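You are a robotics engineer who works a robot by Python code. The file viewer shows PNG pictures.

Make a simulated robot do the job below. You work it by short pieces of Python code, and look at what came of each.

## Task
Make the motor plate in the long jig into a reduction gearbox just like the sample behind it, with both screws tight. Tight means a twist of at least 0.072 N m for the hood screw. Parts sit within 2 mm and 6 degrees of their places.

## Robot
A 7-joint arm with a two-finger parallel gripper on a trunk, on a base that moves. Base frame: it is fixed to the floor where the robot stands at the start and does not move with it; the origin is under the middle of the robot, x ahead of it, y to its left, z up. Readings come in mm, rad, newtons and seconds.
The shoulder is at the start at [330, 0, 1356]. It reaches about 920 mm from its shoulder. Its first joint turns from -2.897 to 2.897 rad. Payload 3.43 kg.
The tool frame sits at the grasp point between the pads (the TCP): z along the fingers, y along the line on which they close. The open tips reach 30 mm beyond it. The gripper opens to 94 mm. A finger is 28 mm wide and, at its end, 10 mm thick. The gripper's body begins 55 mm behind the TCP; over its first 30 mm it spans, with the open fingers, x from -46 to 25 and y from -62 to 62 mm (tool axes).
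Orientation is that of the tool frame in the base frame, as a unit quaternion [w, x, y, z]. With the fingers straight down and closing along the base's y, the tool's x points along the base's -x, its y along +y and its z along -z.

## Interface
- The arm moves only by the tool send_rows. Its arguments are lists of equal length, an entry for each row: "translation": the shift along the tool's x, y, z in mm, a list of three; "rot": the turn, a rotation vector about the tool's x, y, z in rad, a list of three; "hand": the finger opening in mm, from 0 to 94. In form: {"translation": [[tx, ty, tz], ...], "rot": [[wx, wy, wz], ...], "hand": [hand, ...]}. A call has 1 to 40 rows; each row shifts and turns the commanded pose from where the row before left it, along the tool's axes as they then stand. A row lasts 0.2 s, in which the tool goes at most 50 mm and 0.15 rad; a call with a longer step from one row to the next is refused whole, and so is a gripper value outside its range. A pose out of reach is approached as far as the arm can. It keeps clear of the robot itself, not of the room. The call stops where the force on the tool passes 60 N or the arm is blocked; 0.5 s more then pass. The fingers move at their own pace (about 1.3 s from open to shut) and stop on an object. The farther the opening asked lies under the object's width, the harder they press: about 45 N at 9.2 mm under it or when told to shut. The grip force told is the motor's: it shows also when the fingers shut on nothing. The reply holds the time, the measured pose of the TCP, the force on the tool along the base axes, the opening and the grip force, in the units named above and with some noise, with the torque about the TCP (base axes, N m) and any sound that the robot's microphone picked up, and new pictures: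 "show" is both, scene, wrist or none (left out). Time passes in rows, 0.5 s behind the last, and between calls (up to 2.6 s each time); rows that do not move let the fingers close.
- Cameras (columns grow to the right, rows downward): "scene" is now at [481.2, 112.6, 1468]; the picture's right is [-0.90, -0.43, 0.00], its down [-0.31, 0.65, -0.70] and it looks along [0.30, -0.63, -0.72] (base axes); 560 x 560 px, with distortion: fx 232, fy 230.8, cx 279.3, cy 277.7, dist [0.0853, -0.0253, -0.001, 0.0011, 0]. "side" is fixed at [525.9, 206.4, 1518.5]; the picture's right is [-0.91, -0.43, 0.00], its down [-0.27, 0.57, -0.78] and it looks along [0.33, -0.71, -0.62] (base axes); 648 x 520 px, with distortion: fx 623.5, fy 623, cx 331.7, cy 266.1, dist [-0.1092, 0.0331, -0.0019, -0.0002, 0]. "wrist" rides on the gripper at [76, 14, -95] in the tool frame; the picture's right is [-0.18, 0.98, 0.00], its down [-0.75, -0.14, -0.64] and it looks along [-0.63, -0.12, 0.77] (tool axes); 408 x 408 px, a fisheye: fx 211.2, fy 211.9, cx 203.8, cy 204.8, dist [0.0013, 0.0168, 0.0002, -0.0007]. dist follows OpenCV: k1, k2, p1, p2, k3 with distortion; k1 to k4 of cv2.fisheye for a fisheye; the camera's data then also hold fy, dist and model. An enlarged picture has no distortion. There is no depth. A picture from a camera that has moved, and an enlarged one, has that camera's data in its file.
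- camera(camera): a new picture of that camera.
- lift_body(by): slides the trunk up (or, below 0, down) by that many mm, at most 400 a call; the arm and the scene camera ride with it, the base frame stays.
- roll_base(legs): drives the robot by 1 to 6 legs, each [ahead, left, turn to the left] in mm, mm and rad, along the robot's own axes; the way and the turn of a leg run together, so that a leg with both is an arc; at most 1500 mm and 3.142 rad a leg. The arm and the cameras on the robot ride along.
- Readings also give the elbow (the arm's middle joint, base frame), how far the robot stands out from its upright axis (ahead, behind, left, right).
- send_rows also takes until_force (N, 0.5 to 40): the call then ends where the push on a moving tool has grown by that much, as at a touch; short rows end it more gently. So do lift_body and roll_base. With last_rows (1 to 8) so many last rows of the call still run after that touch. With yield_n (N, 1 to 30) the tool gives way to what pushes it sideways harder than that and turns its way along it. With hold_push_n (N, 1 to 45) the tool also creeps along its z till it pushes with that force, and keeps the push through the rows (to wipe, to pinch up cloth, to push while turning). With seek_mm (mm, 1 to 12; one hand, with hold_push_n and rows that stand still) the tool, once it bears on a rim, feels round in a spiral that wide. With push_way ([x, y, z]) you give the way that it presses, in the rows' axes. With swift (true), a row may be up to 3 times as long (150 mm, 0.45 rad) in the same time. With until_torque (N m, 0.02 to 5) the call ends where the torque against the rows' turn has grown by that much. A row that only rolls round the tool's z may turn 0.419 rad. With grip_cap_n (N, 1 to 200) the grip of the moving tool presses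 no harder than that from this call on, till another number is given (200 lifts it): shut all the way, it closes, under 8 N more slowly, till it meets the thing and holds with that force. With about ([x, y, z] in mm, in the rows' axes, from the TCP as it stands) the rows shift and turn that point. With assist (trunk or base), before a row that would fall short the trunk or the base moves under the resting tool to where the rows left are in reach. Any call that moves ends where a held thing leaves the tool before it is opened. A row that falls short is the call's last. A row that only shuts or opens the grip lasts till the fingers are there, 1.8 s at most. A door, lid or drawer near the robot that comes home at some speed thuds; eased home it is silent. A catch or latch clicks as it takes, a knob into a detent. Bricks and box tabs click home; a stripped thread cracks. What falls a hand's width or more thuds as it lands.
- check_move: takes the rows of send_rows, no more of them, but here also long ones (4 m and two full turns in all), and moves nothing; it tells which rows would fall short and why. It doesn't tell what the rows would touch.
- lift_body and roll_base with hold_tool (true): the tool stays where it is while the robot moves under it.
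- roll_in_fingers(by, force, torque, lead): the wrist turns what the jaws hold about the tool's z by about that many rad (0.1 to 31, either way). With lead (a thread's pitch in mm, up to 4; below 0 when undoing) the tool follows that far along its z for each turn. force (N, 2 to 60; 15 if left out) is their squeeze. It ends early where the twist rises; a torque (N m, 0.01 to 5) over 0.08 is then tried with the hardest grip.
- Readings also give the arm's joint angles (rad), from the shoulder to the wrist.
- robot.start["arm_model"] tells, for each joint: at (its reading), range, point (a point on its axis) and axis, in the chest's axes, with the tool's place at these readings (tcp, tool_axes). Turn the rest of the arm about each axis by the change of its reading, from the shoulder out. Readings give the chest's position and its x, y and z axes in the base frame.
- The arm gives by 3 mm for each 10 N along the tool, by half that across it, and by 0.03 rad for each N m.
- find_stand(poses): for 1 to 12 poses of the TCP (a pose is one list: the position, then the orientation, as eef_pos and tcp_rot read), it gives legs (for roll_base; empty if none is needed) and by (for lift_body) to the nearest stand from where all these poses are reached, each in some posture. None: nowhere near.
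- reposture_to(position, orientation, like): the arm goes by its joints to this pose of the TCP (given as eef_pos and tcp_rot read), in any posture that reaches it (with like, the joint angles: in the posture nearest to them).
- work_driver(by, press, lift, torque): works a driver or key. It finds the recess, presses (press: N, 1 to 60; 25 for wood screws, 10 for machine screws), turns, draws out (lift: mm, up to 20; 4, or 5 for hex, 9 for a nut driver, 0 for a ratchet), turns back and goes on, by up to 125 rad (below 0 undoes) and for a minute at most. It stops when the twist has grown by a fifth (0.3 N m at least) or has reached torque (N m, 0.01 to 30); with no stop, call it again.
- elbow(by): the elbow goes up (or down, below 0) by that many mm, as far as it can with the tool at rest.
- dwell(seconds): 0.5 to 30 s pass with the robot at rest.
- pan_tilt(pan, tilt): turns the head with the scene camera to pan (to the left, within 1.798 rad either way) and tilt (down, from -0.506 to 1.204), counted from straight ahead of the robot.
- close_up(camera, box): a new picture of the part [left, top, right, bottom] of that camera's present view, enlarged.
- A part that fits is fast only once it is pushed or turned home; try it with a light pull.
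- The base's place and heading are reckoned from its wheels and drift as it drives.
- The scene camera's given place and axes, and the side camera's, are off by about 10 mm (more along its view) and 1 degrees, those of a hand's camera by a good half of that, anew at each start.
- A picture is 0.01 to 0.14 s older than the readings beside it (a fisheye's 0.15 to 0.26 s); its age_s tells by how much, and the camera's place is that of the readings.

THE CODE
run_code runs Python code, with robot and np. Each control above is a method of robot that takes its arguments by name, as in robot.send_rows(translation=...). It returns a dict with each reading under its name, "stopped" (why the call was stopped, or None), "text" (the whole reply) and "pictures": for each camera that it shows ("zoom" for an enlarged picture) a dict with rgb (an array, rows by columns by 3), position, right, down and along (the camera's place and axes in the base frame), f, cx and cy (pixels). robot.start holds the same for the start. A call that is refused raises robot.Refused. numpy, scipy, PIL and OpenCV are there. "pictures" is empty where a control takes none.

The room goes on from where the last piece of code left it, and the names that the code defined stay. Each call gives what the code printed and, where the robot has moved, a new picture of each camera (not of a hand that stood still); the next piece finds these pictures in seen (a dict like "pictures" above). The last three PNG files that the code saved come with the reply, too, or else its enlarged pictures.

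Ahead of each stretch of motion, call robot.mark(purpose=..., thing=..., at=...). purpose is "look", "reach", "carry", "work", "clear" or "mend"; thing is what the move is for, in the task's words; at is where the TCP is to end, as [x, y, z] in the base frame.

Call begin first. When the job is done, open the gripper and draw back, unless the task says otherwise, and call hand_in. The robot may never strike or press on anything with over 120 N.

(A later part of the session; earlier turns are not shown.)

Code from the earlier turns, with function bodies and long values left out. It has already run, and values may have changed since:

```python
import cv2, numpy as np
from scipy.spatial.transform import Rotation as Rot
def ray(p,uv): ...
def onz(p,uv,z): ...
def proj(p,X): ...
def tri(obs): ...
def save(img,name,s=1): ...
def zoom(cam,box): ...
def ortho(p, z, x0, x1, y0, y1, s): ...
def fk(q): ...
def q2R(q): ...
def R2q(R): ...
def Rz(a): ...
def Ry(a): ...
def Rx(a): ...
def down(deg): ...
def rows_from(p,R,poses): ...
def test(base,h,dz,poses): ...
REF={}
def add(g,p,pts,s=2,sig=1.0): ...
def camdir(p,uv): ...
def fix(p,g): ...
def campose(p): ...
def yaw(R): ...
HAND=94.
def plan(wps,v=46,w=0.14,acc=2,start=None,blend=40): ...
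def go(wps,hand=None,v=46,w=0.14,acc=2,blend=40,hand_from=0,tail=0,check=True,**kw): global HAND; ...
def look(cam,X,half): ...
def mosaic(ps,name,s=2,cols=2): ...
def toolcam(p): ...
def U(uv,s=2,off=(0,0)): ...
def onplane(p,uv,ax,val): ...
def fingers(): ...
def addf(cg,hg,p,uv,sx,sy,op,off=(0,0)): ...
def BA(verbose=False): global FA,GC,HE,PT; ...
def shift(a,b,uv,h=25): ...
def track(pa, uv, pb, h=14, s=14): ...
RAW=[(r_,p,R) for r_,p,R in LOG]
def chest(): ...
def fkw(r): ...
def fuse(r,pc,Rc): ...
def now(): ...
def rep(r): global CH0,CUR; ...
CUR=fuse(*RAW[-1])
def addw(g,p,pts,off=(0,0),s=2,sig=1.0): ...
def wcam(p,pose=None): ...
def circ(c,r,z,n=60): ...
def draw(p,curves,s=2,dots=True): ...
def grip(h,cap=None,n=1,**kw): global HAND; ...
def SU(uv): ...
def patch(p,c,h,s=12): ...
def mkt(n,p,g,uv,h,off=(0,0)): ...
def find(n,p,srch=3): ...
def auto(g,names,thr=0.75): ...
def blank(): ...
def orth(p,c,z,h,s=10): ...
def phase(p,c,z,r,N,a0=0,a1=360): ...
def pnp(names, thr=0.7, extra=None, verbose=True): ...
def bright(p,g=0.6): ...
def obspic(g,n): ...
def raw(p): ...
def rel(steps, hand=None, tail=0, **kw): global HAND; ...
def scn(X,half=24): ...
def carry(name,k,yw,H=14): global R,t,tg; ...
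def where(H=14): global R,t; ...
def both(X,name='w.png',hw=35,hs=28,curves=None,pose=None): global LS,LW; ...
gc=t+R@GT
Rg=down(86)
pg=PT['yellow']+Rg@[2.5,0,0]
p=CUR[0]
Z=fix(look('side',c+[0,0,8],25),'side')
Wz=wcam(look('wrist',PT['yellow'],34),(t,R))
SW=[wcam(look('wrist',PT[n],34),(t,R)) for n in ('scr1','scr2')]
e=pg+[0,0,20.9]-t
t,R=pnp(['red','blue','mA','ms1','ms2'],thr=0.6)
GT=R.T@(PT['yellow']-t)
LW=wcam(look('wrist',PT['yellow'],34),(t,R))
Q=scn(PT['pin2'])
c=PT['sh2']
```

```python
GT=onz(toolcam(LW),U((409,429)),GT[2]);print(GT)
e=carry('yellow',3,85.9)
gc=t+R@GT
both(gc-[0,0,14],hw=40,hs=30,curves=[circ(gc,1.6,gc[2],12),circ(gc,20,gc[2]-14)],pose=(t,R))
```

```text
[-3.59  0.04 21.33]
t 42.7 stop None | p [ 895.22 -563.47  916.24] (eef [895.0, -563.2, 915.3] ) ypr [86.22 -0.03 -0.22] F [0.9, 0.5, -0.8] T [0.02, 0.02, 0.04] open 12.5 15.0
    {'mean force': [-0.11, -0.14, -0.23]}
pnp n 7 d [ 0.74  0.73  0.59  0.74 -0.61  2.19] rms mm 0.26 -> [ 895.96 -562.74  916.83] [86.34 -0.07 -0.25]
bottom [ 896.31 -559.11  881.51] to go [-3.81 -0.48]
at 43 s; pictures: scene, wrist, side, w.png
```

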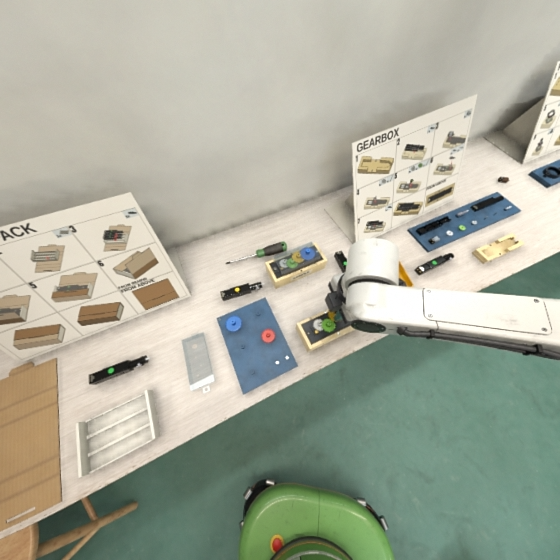

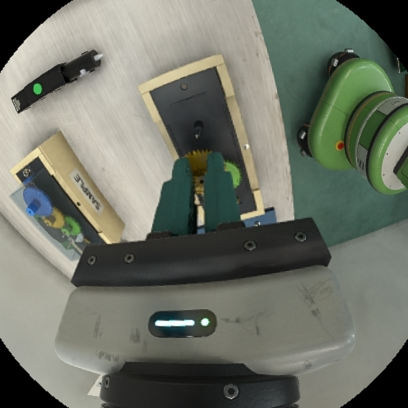

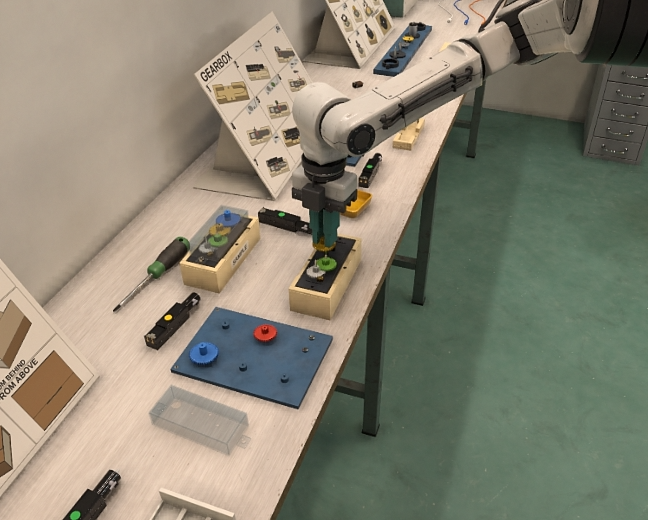

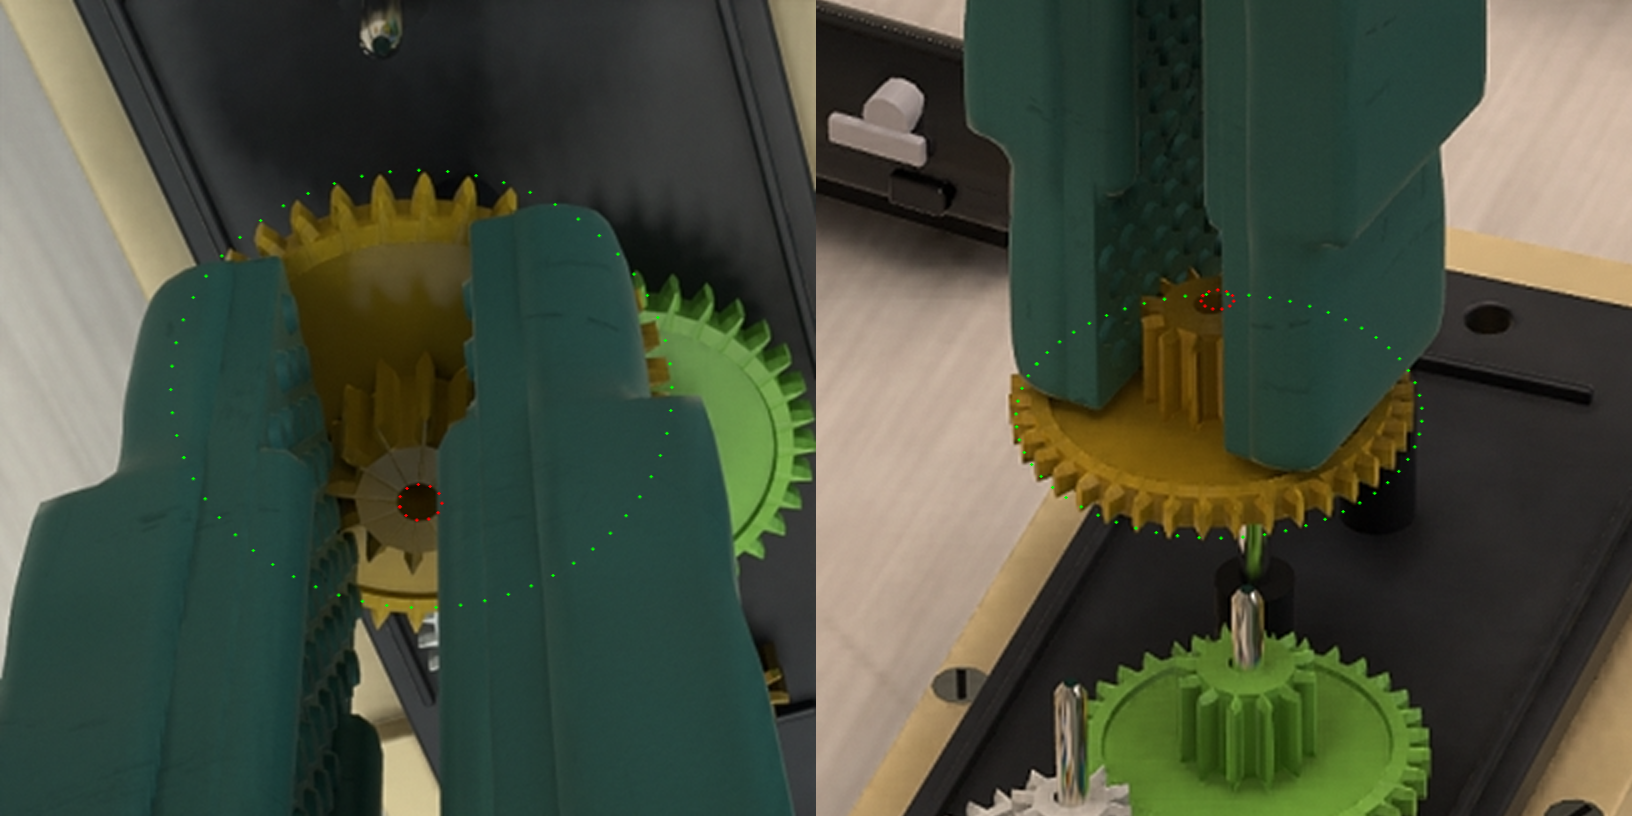

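```python
r=rel([([-3.5,-0.4,0],0,2)],tail=2)
e=where();blank()
```

```text
t 43.6 stop None | p [ 891.61 -563.5   917.28] (eef [892.1, -564.3, 915.3] ) ypr [86.24 -0.04 -0.23] F [-0.3, 1.3, -0.1] T [-0.02, 0.04, 0.02] open 12.5 14.6
    {'mean force': [0.13, -0.37, 0.19]}
pnp n 7 d [ 0.7  -0.11 -0.65  0.34 -0.85  1.95] rms mm 0.24 -> [ 892.31 -563.61  916.63] [86.35 -0.06 -0.28]
bottom [ 892.67 -559.99  881.3 ] to go [-0.17  0.4 ]
at 44 s; pictures: scene, wrist, side, n.png
```

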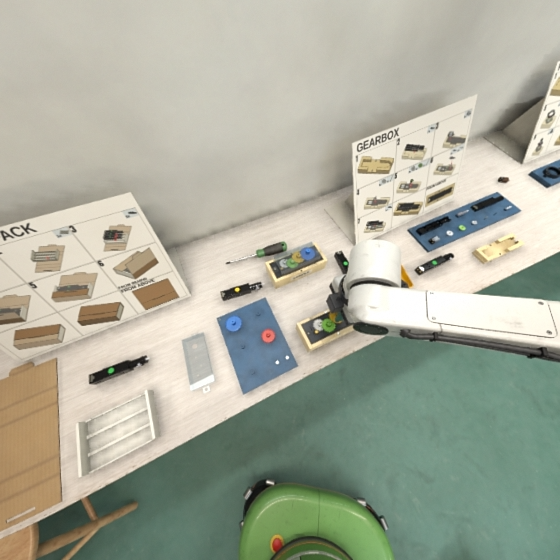

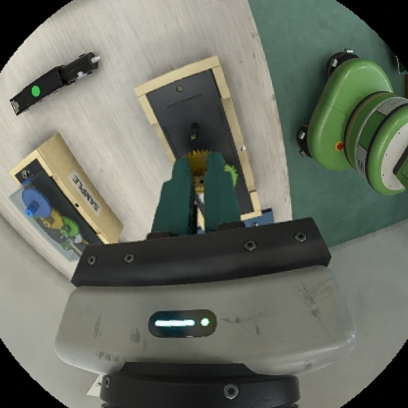

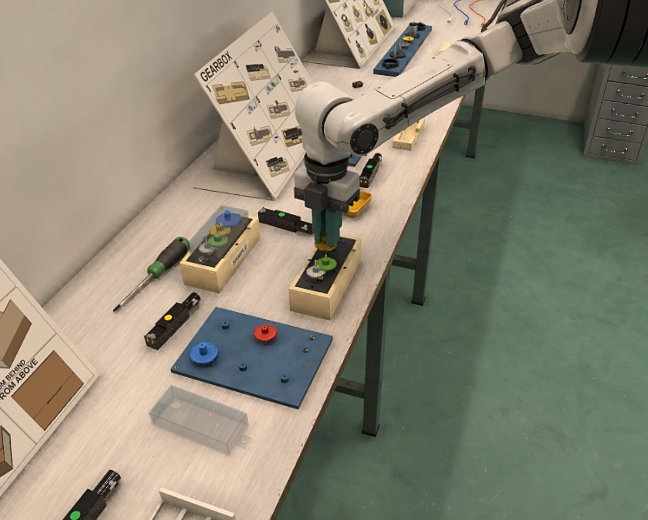

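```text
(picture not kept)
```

```python
r=rel([([-0.2,0.2,-1],0,1),([0,0,-4.5],0,4),([0,0,-5],0,2),([0,0,-4],0,3),([0,0,-5],0,2),([0,0,-4.5],0,4)],until_force=4,tail=2)
e=where();gc=t+R@GT
both(gc-[0,0,14],hw=40,hs=30,curves=[circ(gc,1.6,gc[2],12),circ(gc,20,gc[2]-14)],pose=(t,R))
```

```text
t 47.2 stop stopped in row 16: the force on the tool changed by as much as was asked; the commanded pose now lies on the row's line, as far along as the tool got | p [ 890.16 -564.23  897.67] (eef [890.3, -563.7, 896.6] ) ypr [86.16 -0.   -0.2 ] F [0.3, 1.0, 1.6] T [-0.01, 0.02, 0.01] open 12.5 14.7
    {'stopped in row 16': "the force on the tool changed by as much as was asked; the commanded pose now lies on the row's line, as far along as the tool got"}
pnp n 6 d [ 1.79  0.82 -0.17 -0.28 -0.34  4.09] rms mm 0.13 -> [ 891.95 -563.41  897.5 ] [86.39  0.01 -0.22]
bottom [ 892.27 -559.83  862.17] to go [0.23 0.25]
at 47 s; pictures: scene, wrist, side, w.png
```

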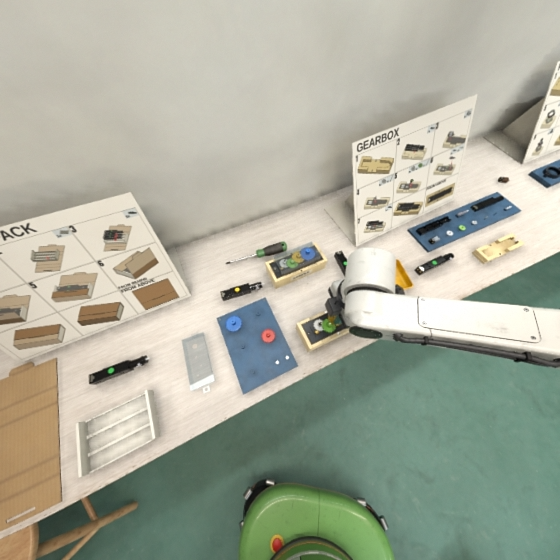

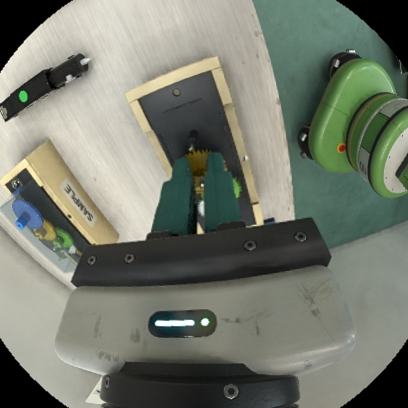

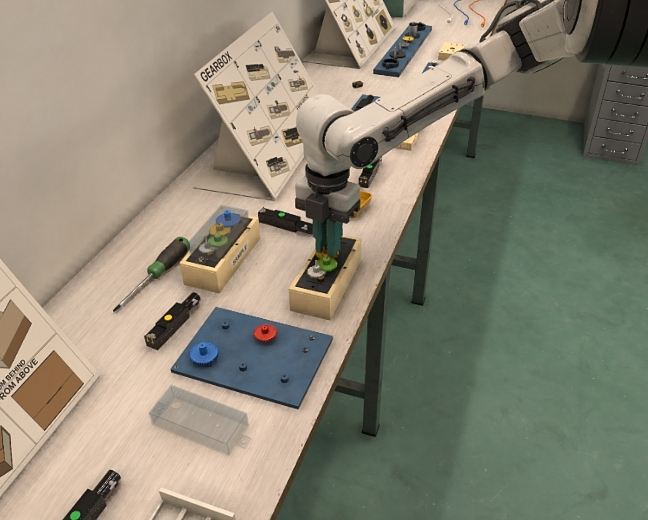

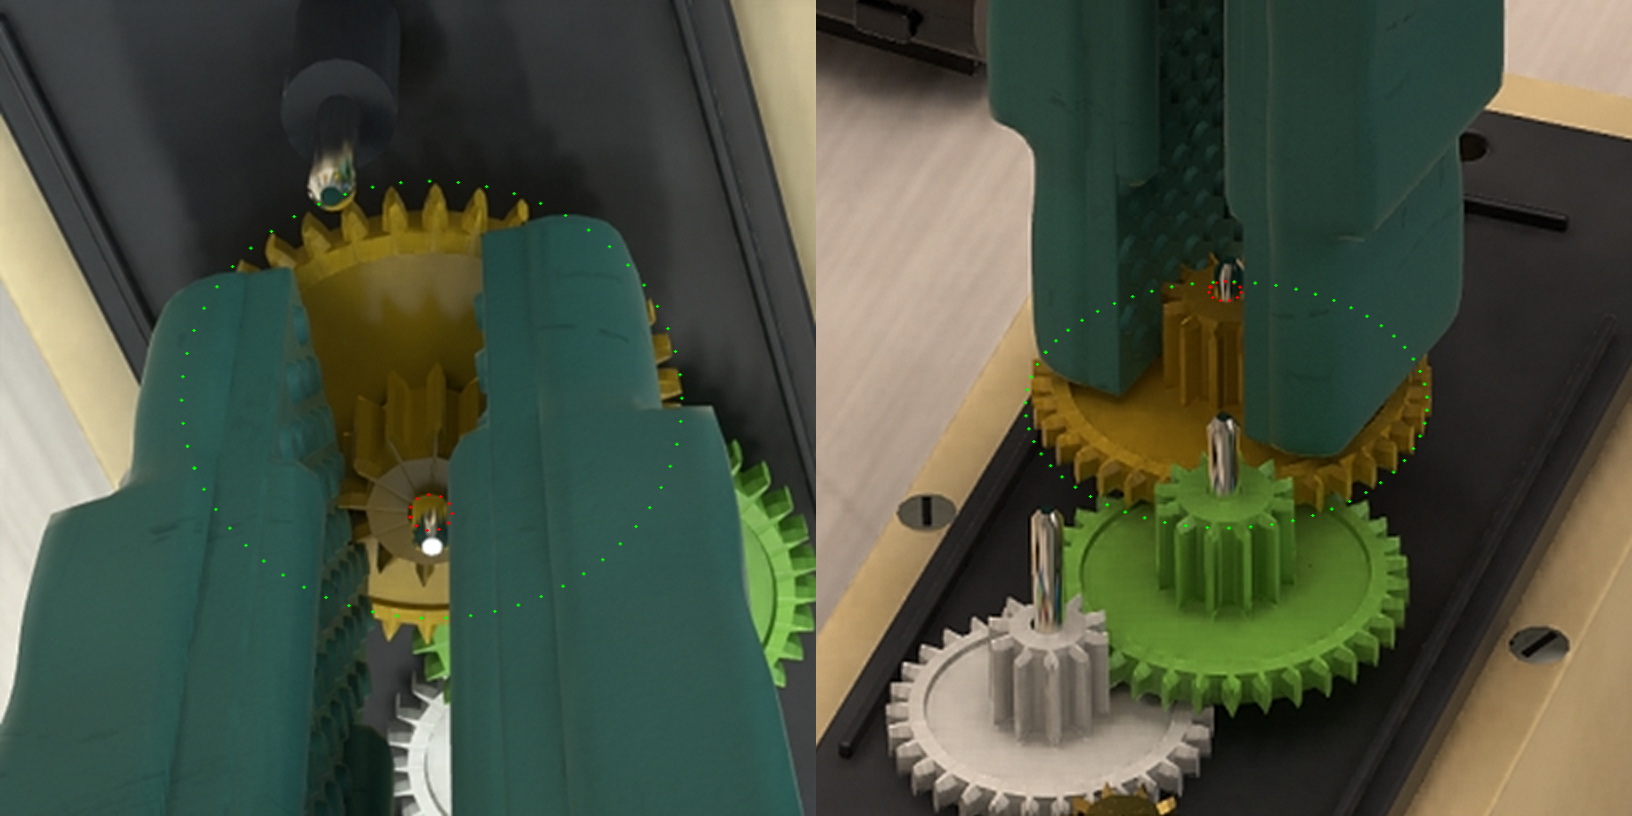

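```python
# keep track of the commanded orientation, in whose axes the rows count
RC=Rot.from_matrix(np.mean([fuse(*x)[1] for x in RAW[-3:]],0)).as_matrix()
def send(T,W,H,**kw):
    global RC
    r=robot.send_rows(translation=T,rot=W,hand=H,**kw)
    for w in W: RC=RC@Rot.from_rotvec(w).as_matrix()
    return r
def sync():
    global RC
    d=Rot.from_matrix(RC.T@CUR[1]).as_rotvec()
    RC=RC@Rot.from_rotvec(d*(0.2 if np.linalg.norm(d)<0.02 else 1)).as_matrix()
def go(wps,hand=None,v=46,w=0.14,acc=2,blend=40,hand_from=0,tail=0,check=True,**kw):
    global HAND
    T,W=plan(wps,v,w,acc,start=(CUR[0],RC),blend=blend)
    T+= [[0,0,0]]*tail;W+=[[0,0,0]]*tail
    H=[HAND if (hand is None or i<hand_from) else hand for i in range(len(T))]
    for i in range(0,len(T),40):
        if check:
            c=robot.check_move(translation=T[i:i+40],rot=W[i:i+40],hand=H[i:i+40])['text']
            if 'every row' not in c:
                if i: rep(r);sync()
                raise Exception(c)
        r=send(T[i:i+40],W[i:i+40],H[i:i+40],**kw);HAND=H[i:i+40][-1]
        if r['stopped']:break
    rep(r);sync();return r
def rel(steps,hand=None,tail=0,**kw):
    global HAND
    p,R=CUR[0],RC;out=[];pp,RR=p.copy(),R
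    for d,a,n in steps:
        for i in range(n):
            pp=pp+np.array(d,float)/n;RR=Rz(np.radians(a)/n)@RR;out.append((pp,RR))
    out+=[(pp,RR)]*tail
    T,W=rows_from(p,R,out)
    H=[HAND]*len(T) if hand is None else (list(hand)+[hand[-1]]*(len(T)-len(hand)) if isinstance(hand,list) else [hand]*len(T));HAND=H[-1]
    r=rep(send(T,W,H,**kw));sync();return r
robot.mark(purpose='clear',thing='yellow gear',at=list(CUR[0]+[0,0,35]))
r=grip(21)
Rg=down(90);pg=PT['blue']+Rg@[1,0,0]
robot.mark(purpose='reach',thing='blue gear',at=list(pg+[0,0,17]))
p=CUR[0]
r=go([(p+[0,0,20],None),(p+[0,0,38],None),(pg+[0,-10,75],Rg),(pg+[0,0,35],Rg)],hand=24,hand_from=4,blend=25,tail=2)
t,R=pnp(['red','blue','mA','ms1','ms2'],thr=0.6)
c=PT['sh3'];Z=fix(look('side',c+[0,0,8],25),'side')
Wz=wcam(look('wrist',PT['blue'],40),(t,R));Q=scn(PT['pin3'])
mosaic([draw(Z,[circ(c,4.7,c[2]+14,20),circ(c,16.5,c[2]+3)])[112:928,240:1056],orth(Wz,PT['blue'],PT['blue'][2]-18,25,16)],'w.png',1)
print(phase(Z,c,c[2]+13,[5.7,6.2],12),phase(Q,c,c[2]+13,[5.7,6.2],12),phase(Q,c,c[2]+2,[19,19.4],38,-170,70),phase(Wz,PT['blue'],PT['blue'][2]-18,[22,22.4],44,65.5,114.5),phase(Wz,PT['blue'],PT['blue'][2]-18,[22,22.4],44,-131,-49))
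```

```text
t 48.0 stop None | p [ 890.43 -563.51  897.21] (eef [890.3, -563.2, 896.9] ) ypr [86.18 -0.03 -0.18] F [-0.1, 0.7, -0.1] T [-0.03, -0.03, 0.01] open 20.5 0.0
    {'mean force': [-0.46, 0.0, 0.47]}
t 50.6 stop None | p [ 982.06 -307.34  869.35] (eef [982.4, -308.4, 868.0] ) ypr [89.92 -0.18  0.07] F [-0.5, 0.4, 0.2] T [0.02, -0.02, 0.01] open 23.7 0.0
    {'mean force': [0.02, 0.03, -0.26]}
red [-0.33 -0.46] 0.95; blue [-0.17 -0.87] 0.93; mA [ 0.22 -0.25] 0.99; ms1 [ 3.26 -3.28] 0.25; ms2 [-0.83 -1.  ] 0.95; 
pnp n 4 d [ 0.17  0.78  0.32 -0.06 -0.03  4.39] rms mm 0.09 -> [ 982.23 -306.55  869.67] [90.17 -0.18  0.07]
(12, 10.48, 0.06) (12, -5.1, 0.0) (38, -3.57, 0.02) (44, 0.45, 0.33) (44, 0.59, 0.61)
at 51 s; pictures: scene, wrist, side, w.png
```

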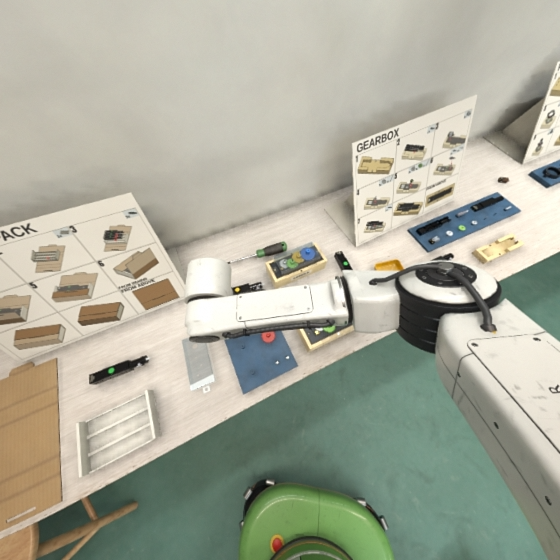

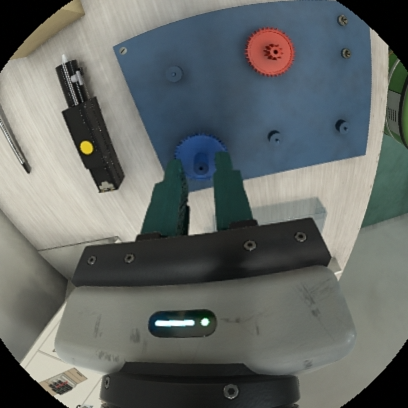

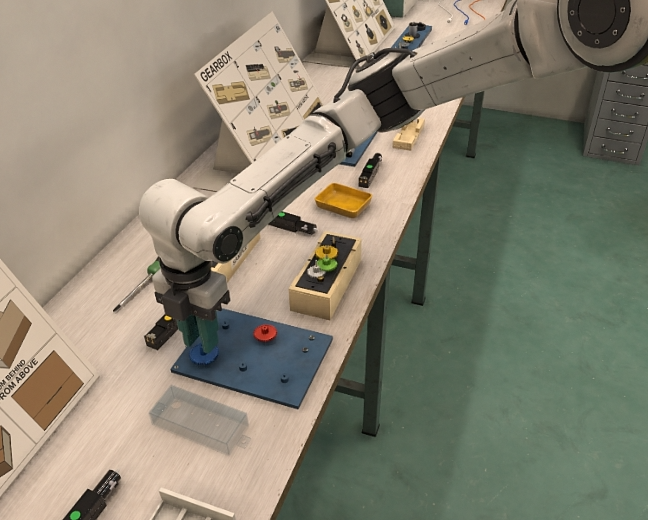

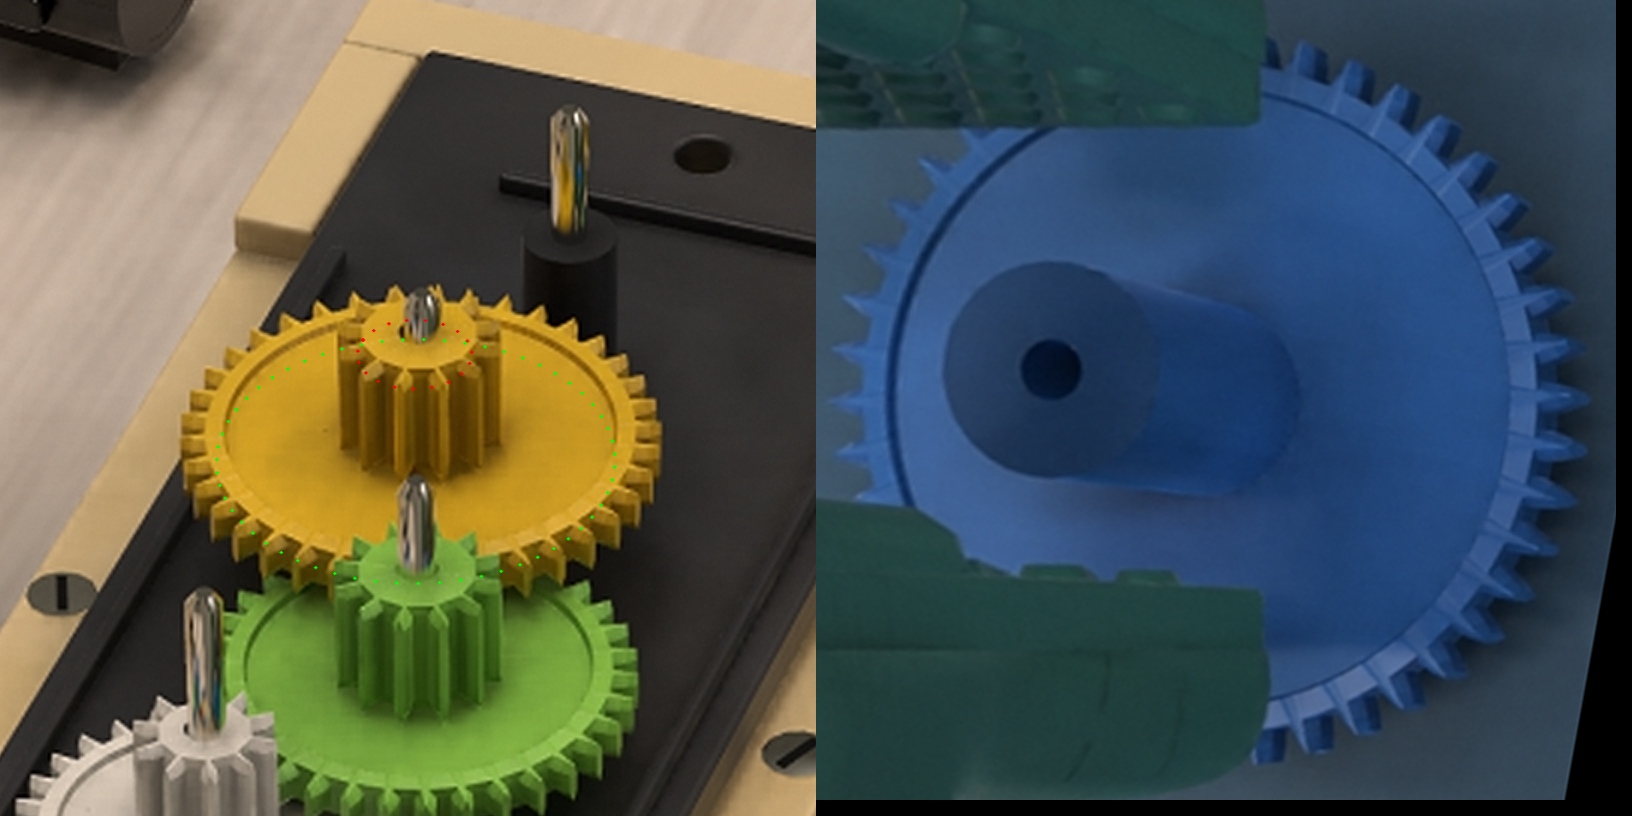

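```python
e=pg+[0,0,17]-t
r=rel([(e*0.25,0,1),(e*0.5,0,1),(e*0.25,0,1)])
r=grip(0,cap=18)
t,R=pnp(['red','mA','ms2'],thr=0.6)
GT=R.T@(PT['blue']-t);print('gear top in tool',GT)
both(PT['blue']-[0,0,8],hw=40,hs=30,curves=[circ(PT['blue'],1.6,PT['blue'][2],12),circ(PT['blue'],23,PT['blue'][2]-20)],pose=(t,R))
print(phase(LW,PT['blue'],PT['blue'][2]-18,[22,22.4],44,-123,-57))
```

```text
t 51.5 stop None | p [ 982.25 -309.93  853.19] (eef [983.1, -309.7, 852.9] ) ypr [89.98 -0.13  0.06] F [-1.1, -0.2, -0.7] T [0.01, 0.02, 0.0] open 23.7 0.1
t 52.9 stop None | p [ 983.02 -309.31  853.81] (eef [983.5, -309.7, 853.0] ) ypr [90.06 -0.22  0.1 ] F [0.1, -0.7, 0.3] T [-0.01, 0.03, 0.01] open 11.0 17.4
    {'mean force': [0.04, 0.01, 0.01]}
red [ 0.48 -0.26] 0.95; mA [ 0.64 -0.12] 0.99; ms2 [ 0.24 -0.63] 0.96; 
pnp n 3 d [-0.57  0.49  0.12  0.   -0.32  2.4 ] rms mm 0.07 -> [ 982.45 -308.82  853.93] [90.2  -0.22  0.08]
gear top in tool [-1.73  0.35 18.06]
(44, 1.56, 0.61)
at 53 s; pictures: scene, wrist, side, w.png
```

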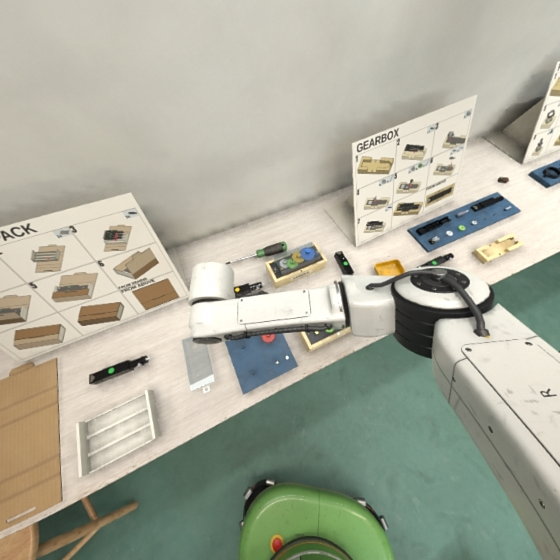

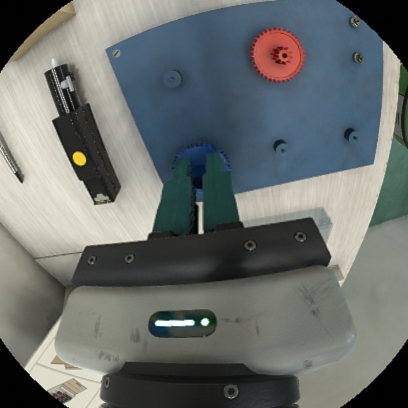

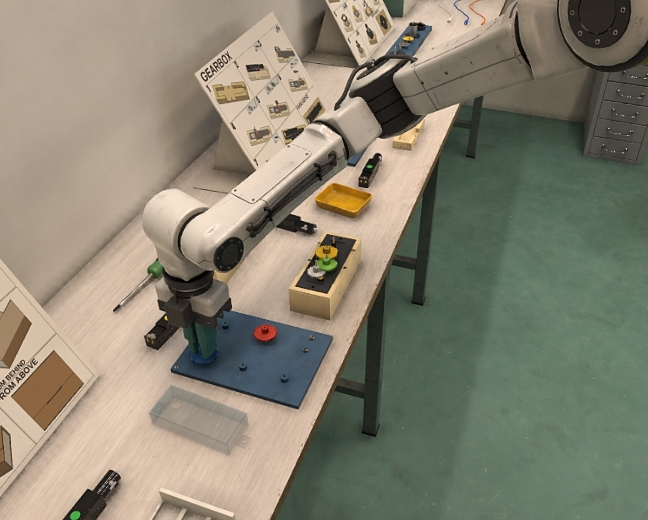

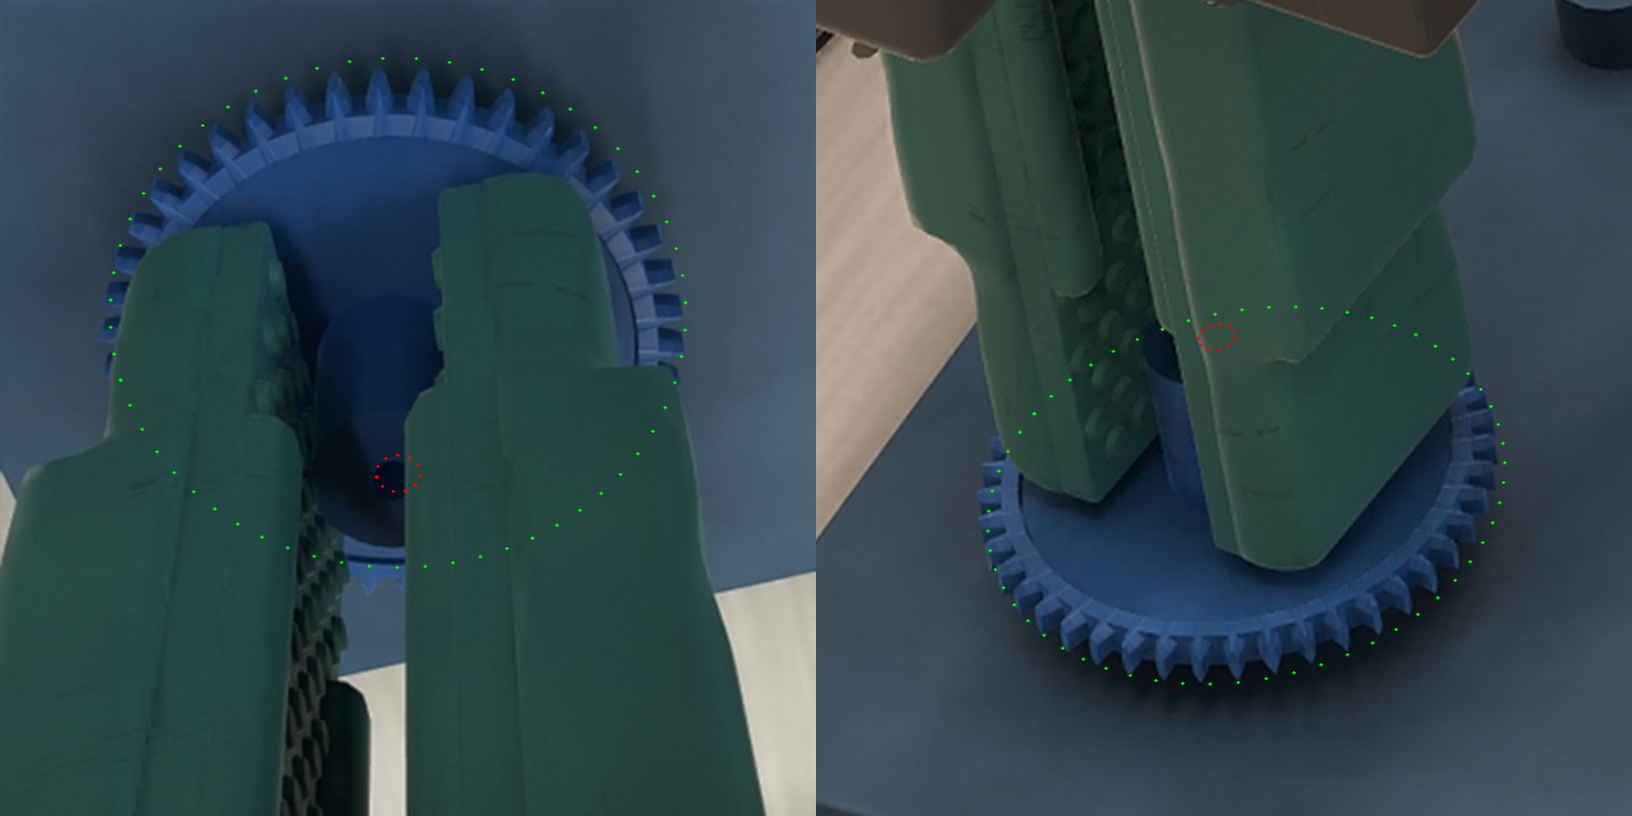

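```python
GT=onz(toolcam(LW),U((393,479)),17.6);print(GT)
e=carry('blue',4,89,20)
gc=t+R@GT
both(gc-[0,0,14],hw=40,hs=30,curves=[circ(gc,1.6,gc[2],12),circ(gc,23,gc[2]-20)],pose=(t,R))
```

```text
[-1.87 -0.05 17.6 ]
t 55.9 stop None | p [ 890.42 -589.9   920.35] (eef [891.6, -590.5, 919.7] ) ypr [89.01  0.12  0.01] F [1.0, 0.5, -0.5] T [0.01, -0.02, -0.02] open 11.0 17.3
    {'mean force': [-0.02, 0.16, -0.36]}
pnp n 2 d [ 2.09  0.65  0.44  0.3  -0.27  1.84] rms mm 0.04 -> [ 892.51 -589.25  920.79] [89.12  0.1  -0.  ]
bottom [ 892.59 -587.45  883.19] to go [-0.69 -0.17]
at 56 s; pictures: scene, wrist, side, w.png
```

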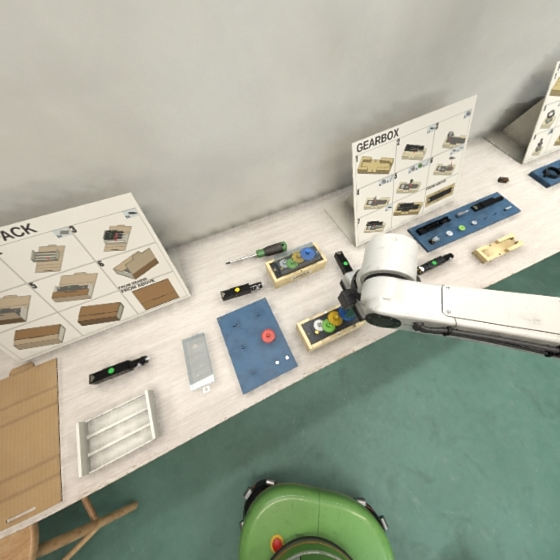

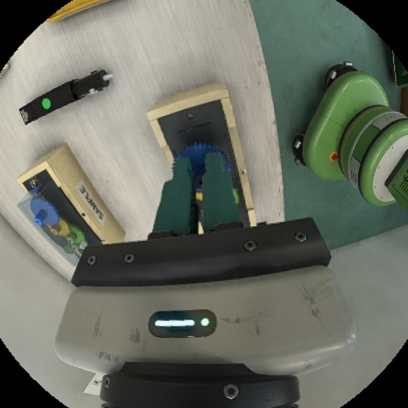

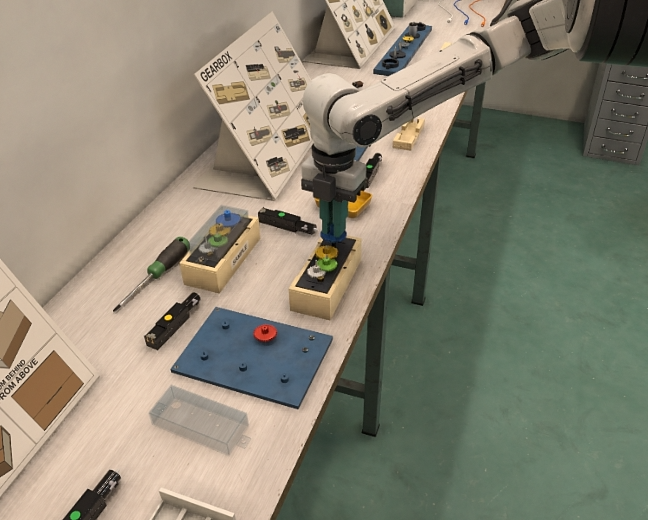

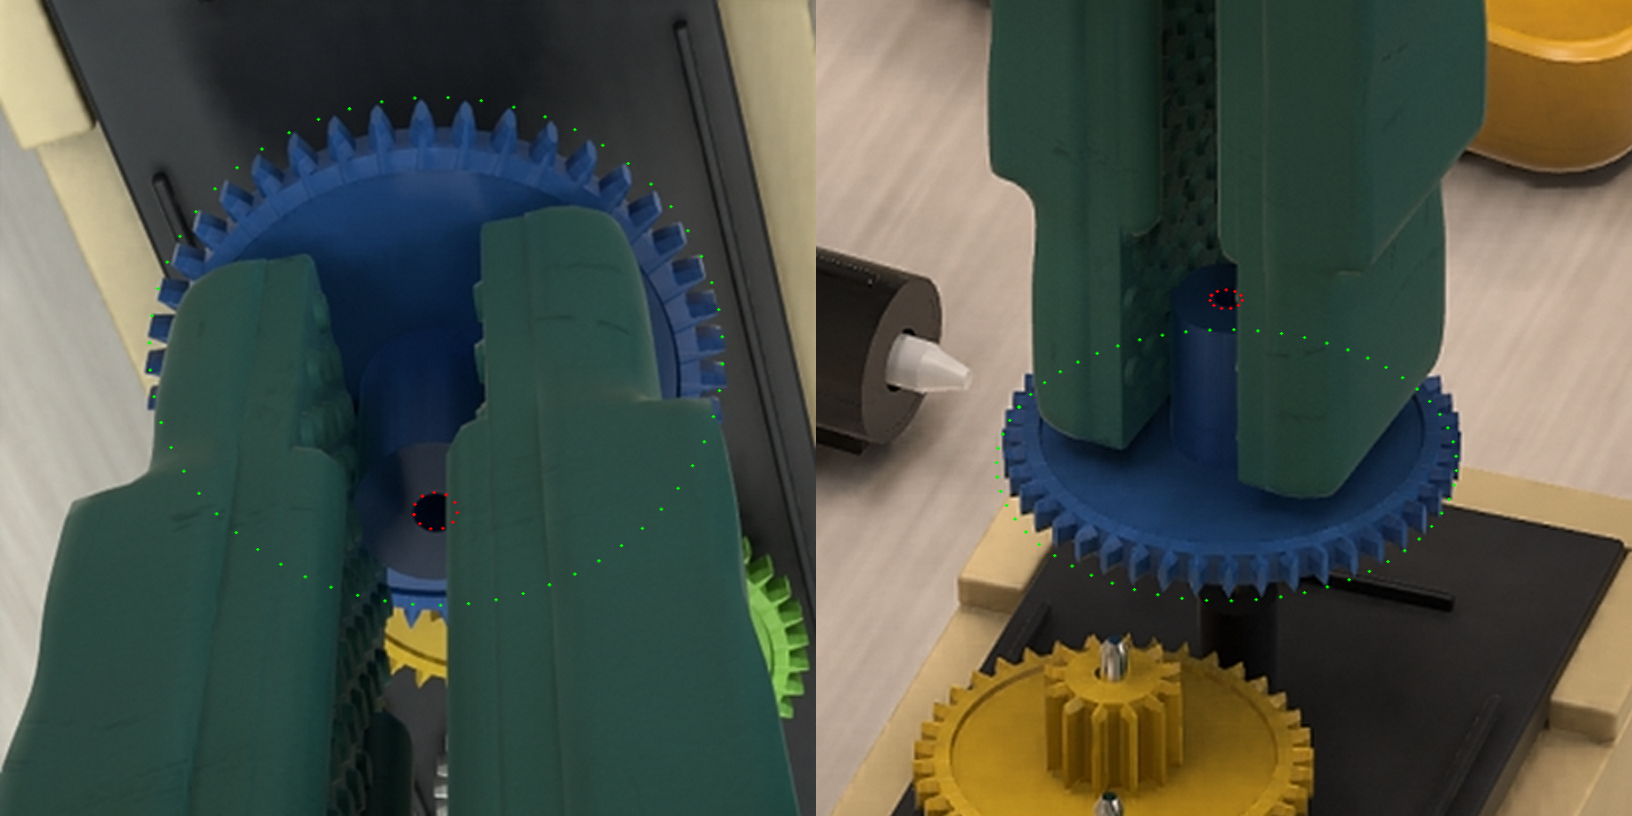

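```python
r=rel([([-0.2,0,-2.3],0,1),([0,0,-9],0,7),([0,0,-2.5],0,1),([0,0,-4.5],0,4)],until_force=4,tail=2)
e=where(20);gc=t+R@GT
both(gc-[0,0,14],hw=40,hs=30,curves=[circ(gc,1.6,gc[2],12),circ(gc,23,gc[2]-20)],pose=(t,R))
HS=look('side',[918,-205,815],42);u,v=proj(fix(REF['s2'],'s2'),[918,-205,815]);HQ=zoom('scene',[u-38,v-38,u+38,v+38])
save(HS,'a.png',2);save(HQ,'b.png',2)
```

```text
t 59.2 stop stopped in row 14: the force on the tool changed by as much as was asked; the commanded pose now lies on the row's line, as far along as the tool got | p [ 890.69 -589.85  904.34] (eef [889.8, -590.6, 903.3] ) ypr [89.02 -0.02  0.07] F [-0.6, 1.4, 1.5] T [0.06, 0.05, 0.0] open 11.0 17.9
    {'stopped in row 14': "the force on the tool changed by as much as was asked; the commanded pose now lies on the row's line, as far along as the tool got"}
pnp n 3 d [ 1.69  0.34 -0.42  1.61 -0.65  6.83] rms mm 0.42 -> [ 892.38 -589.51  903.92] [89.41 -0.11  0.04]
bottom [ 892.43 -587.57  866.32] to go [-0.53 -0.05]
at 59 s; pictures: scene, wrist, side, w.png, a.png, b.png
```

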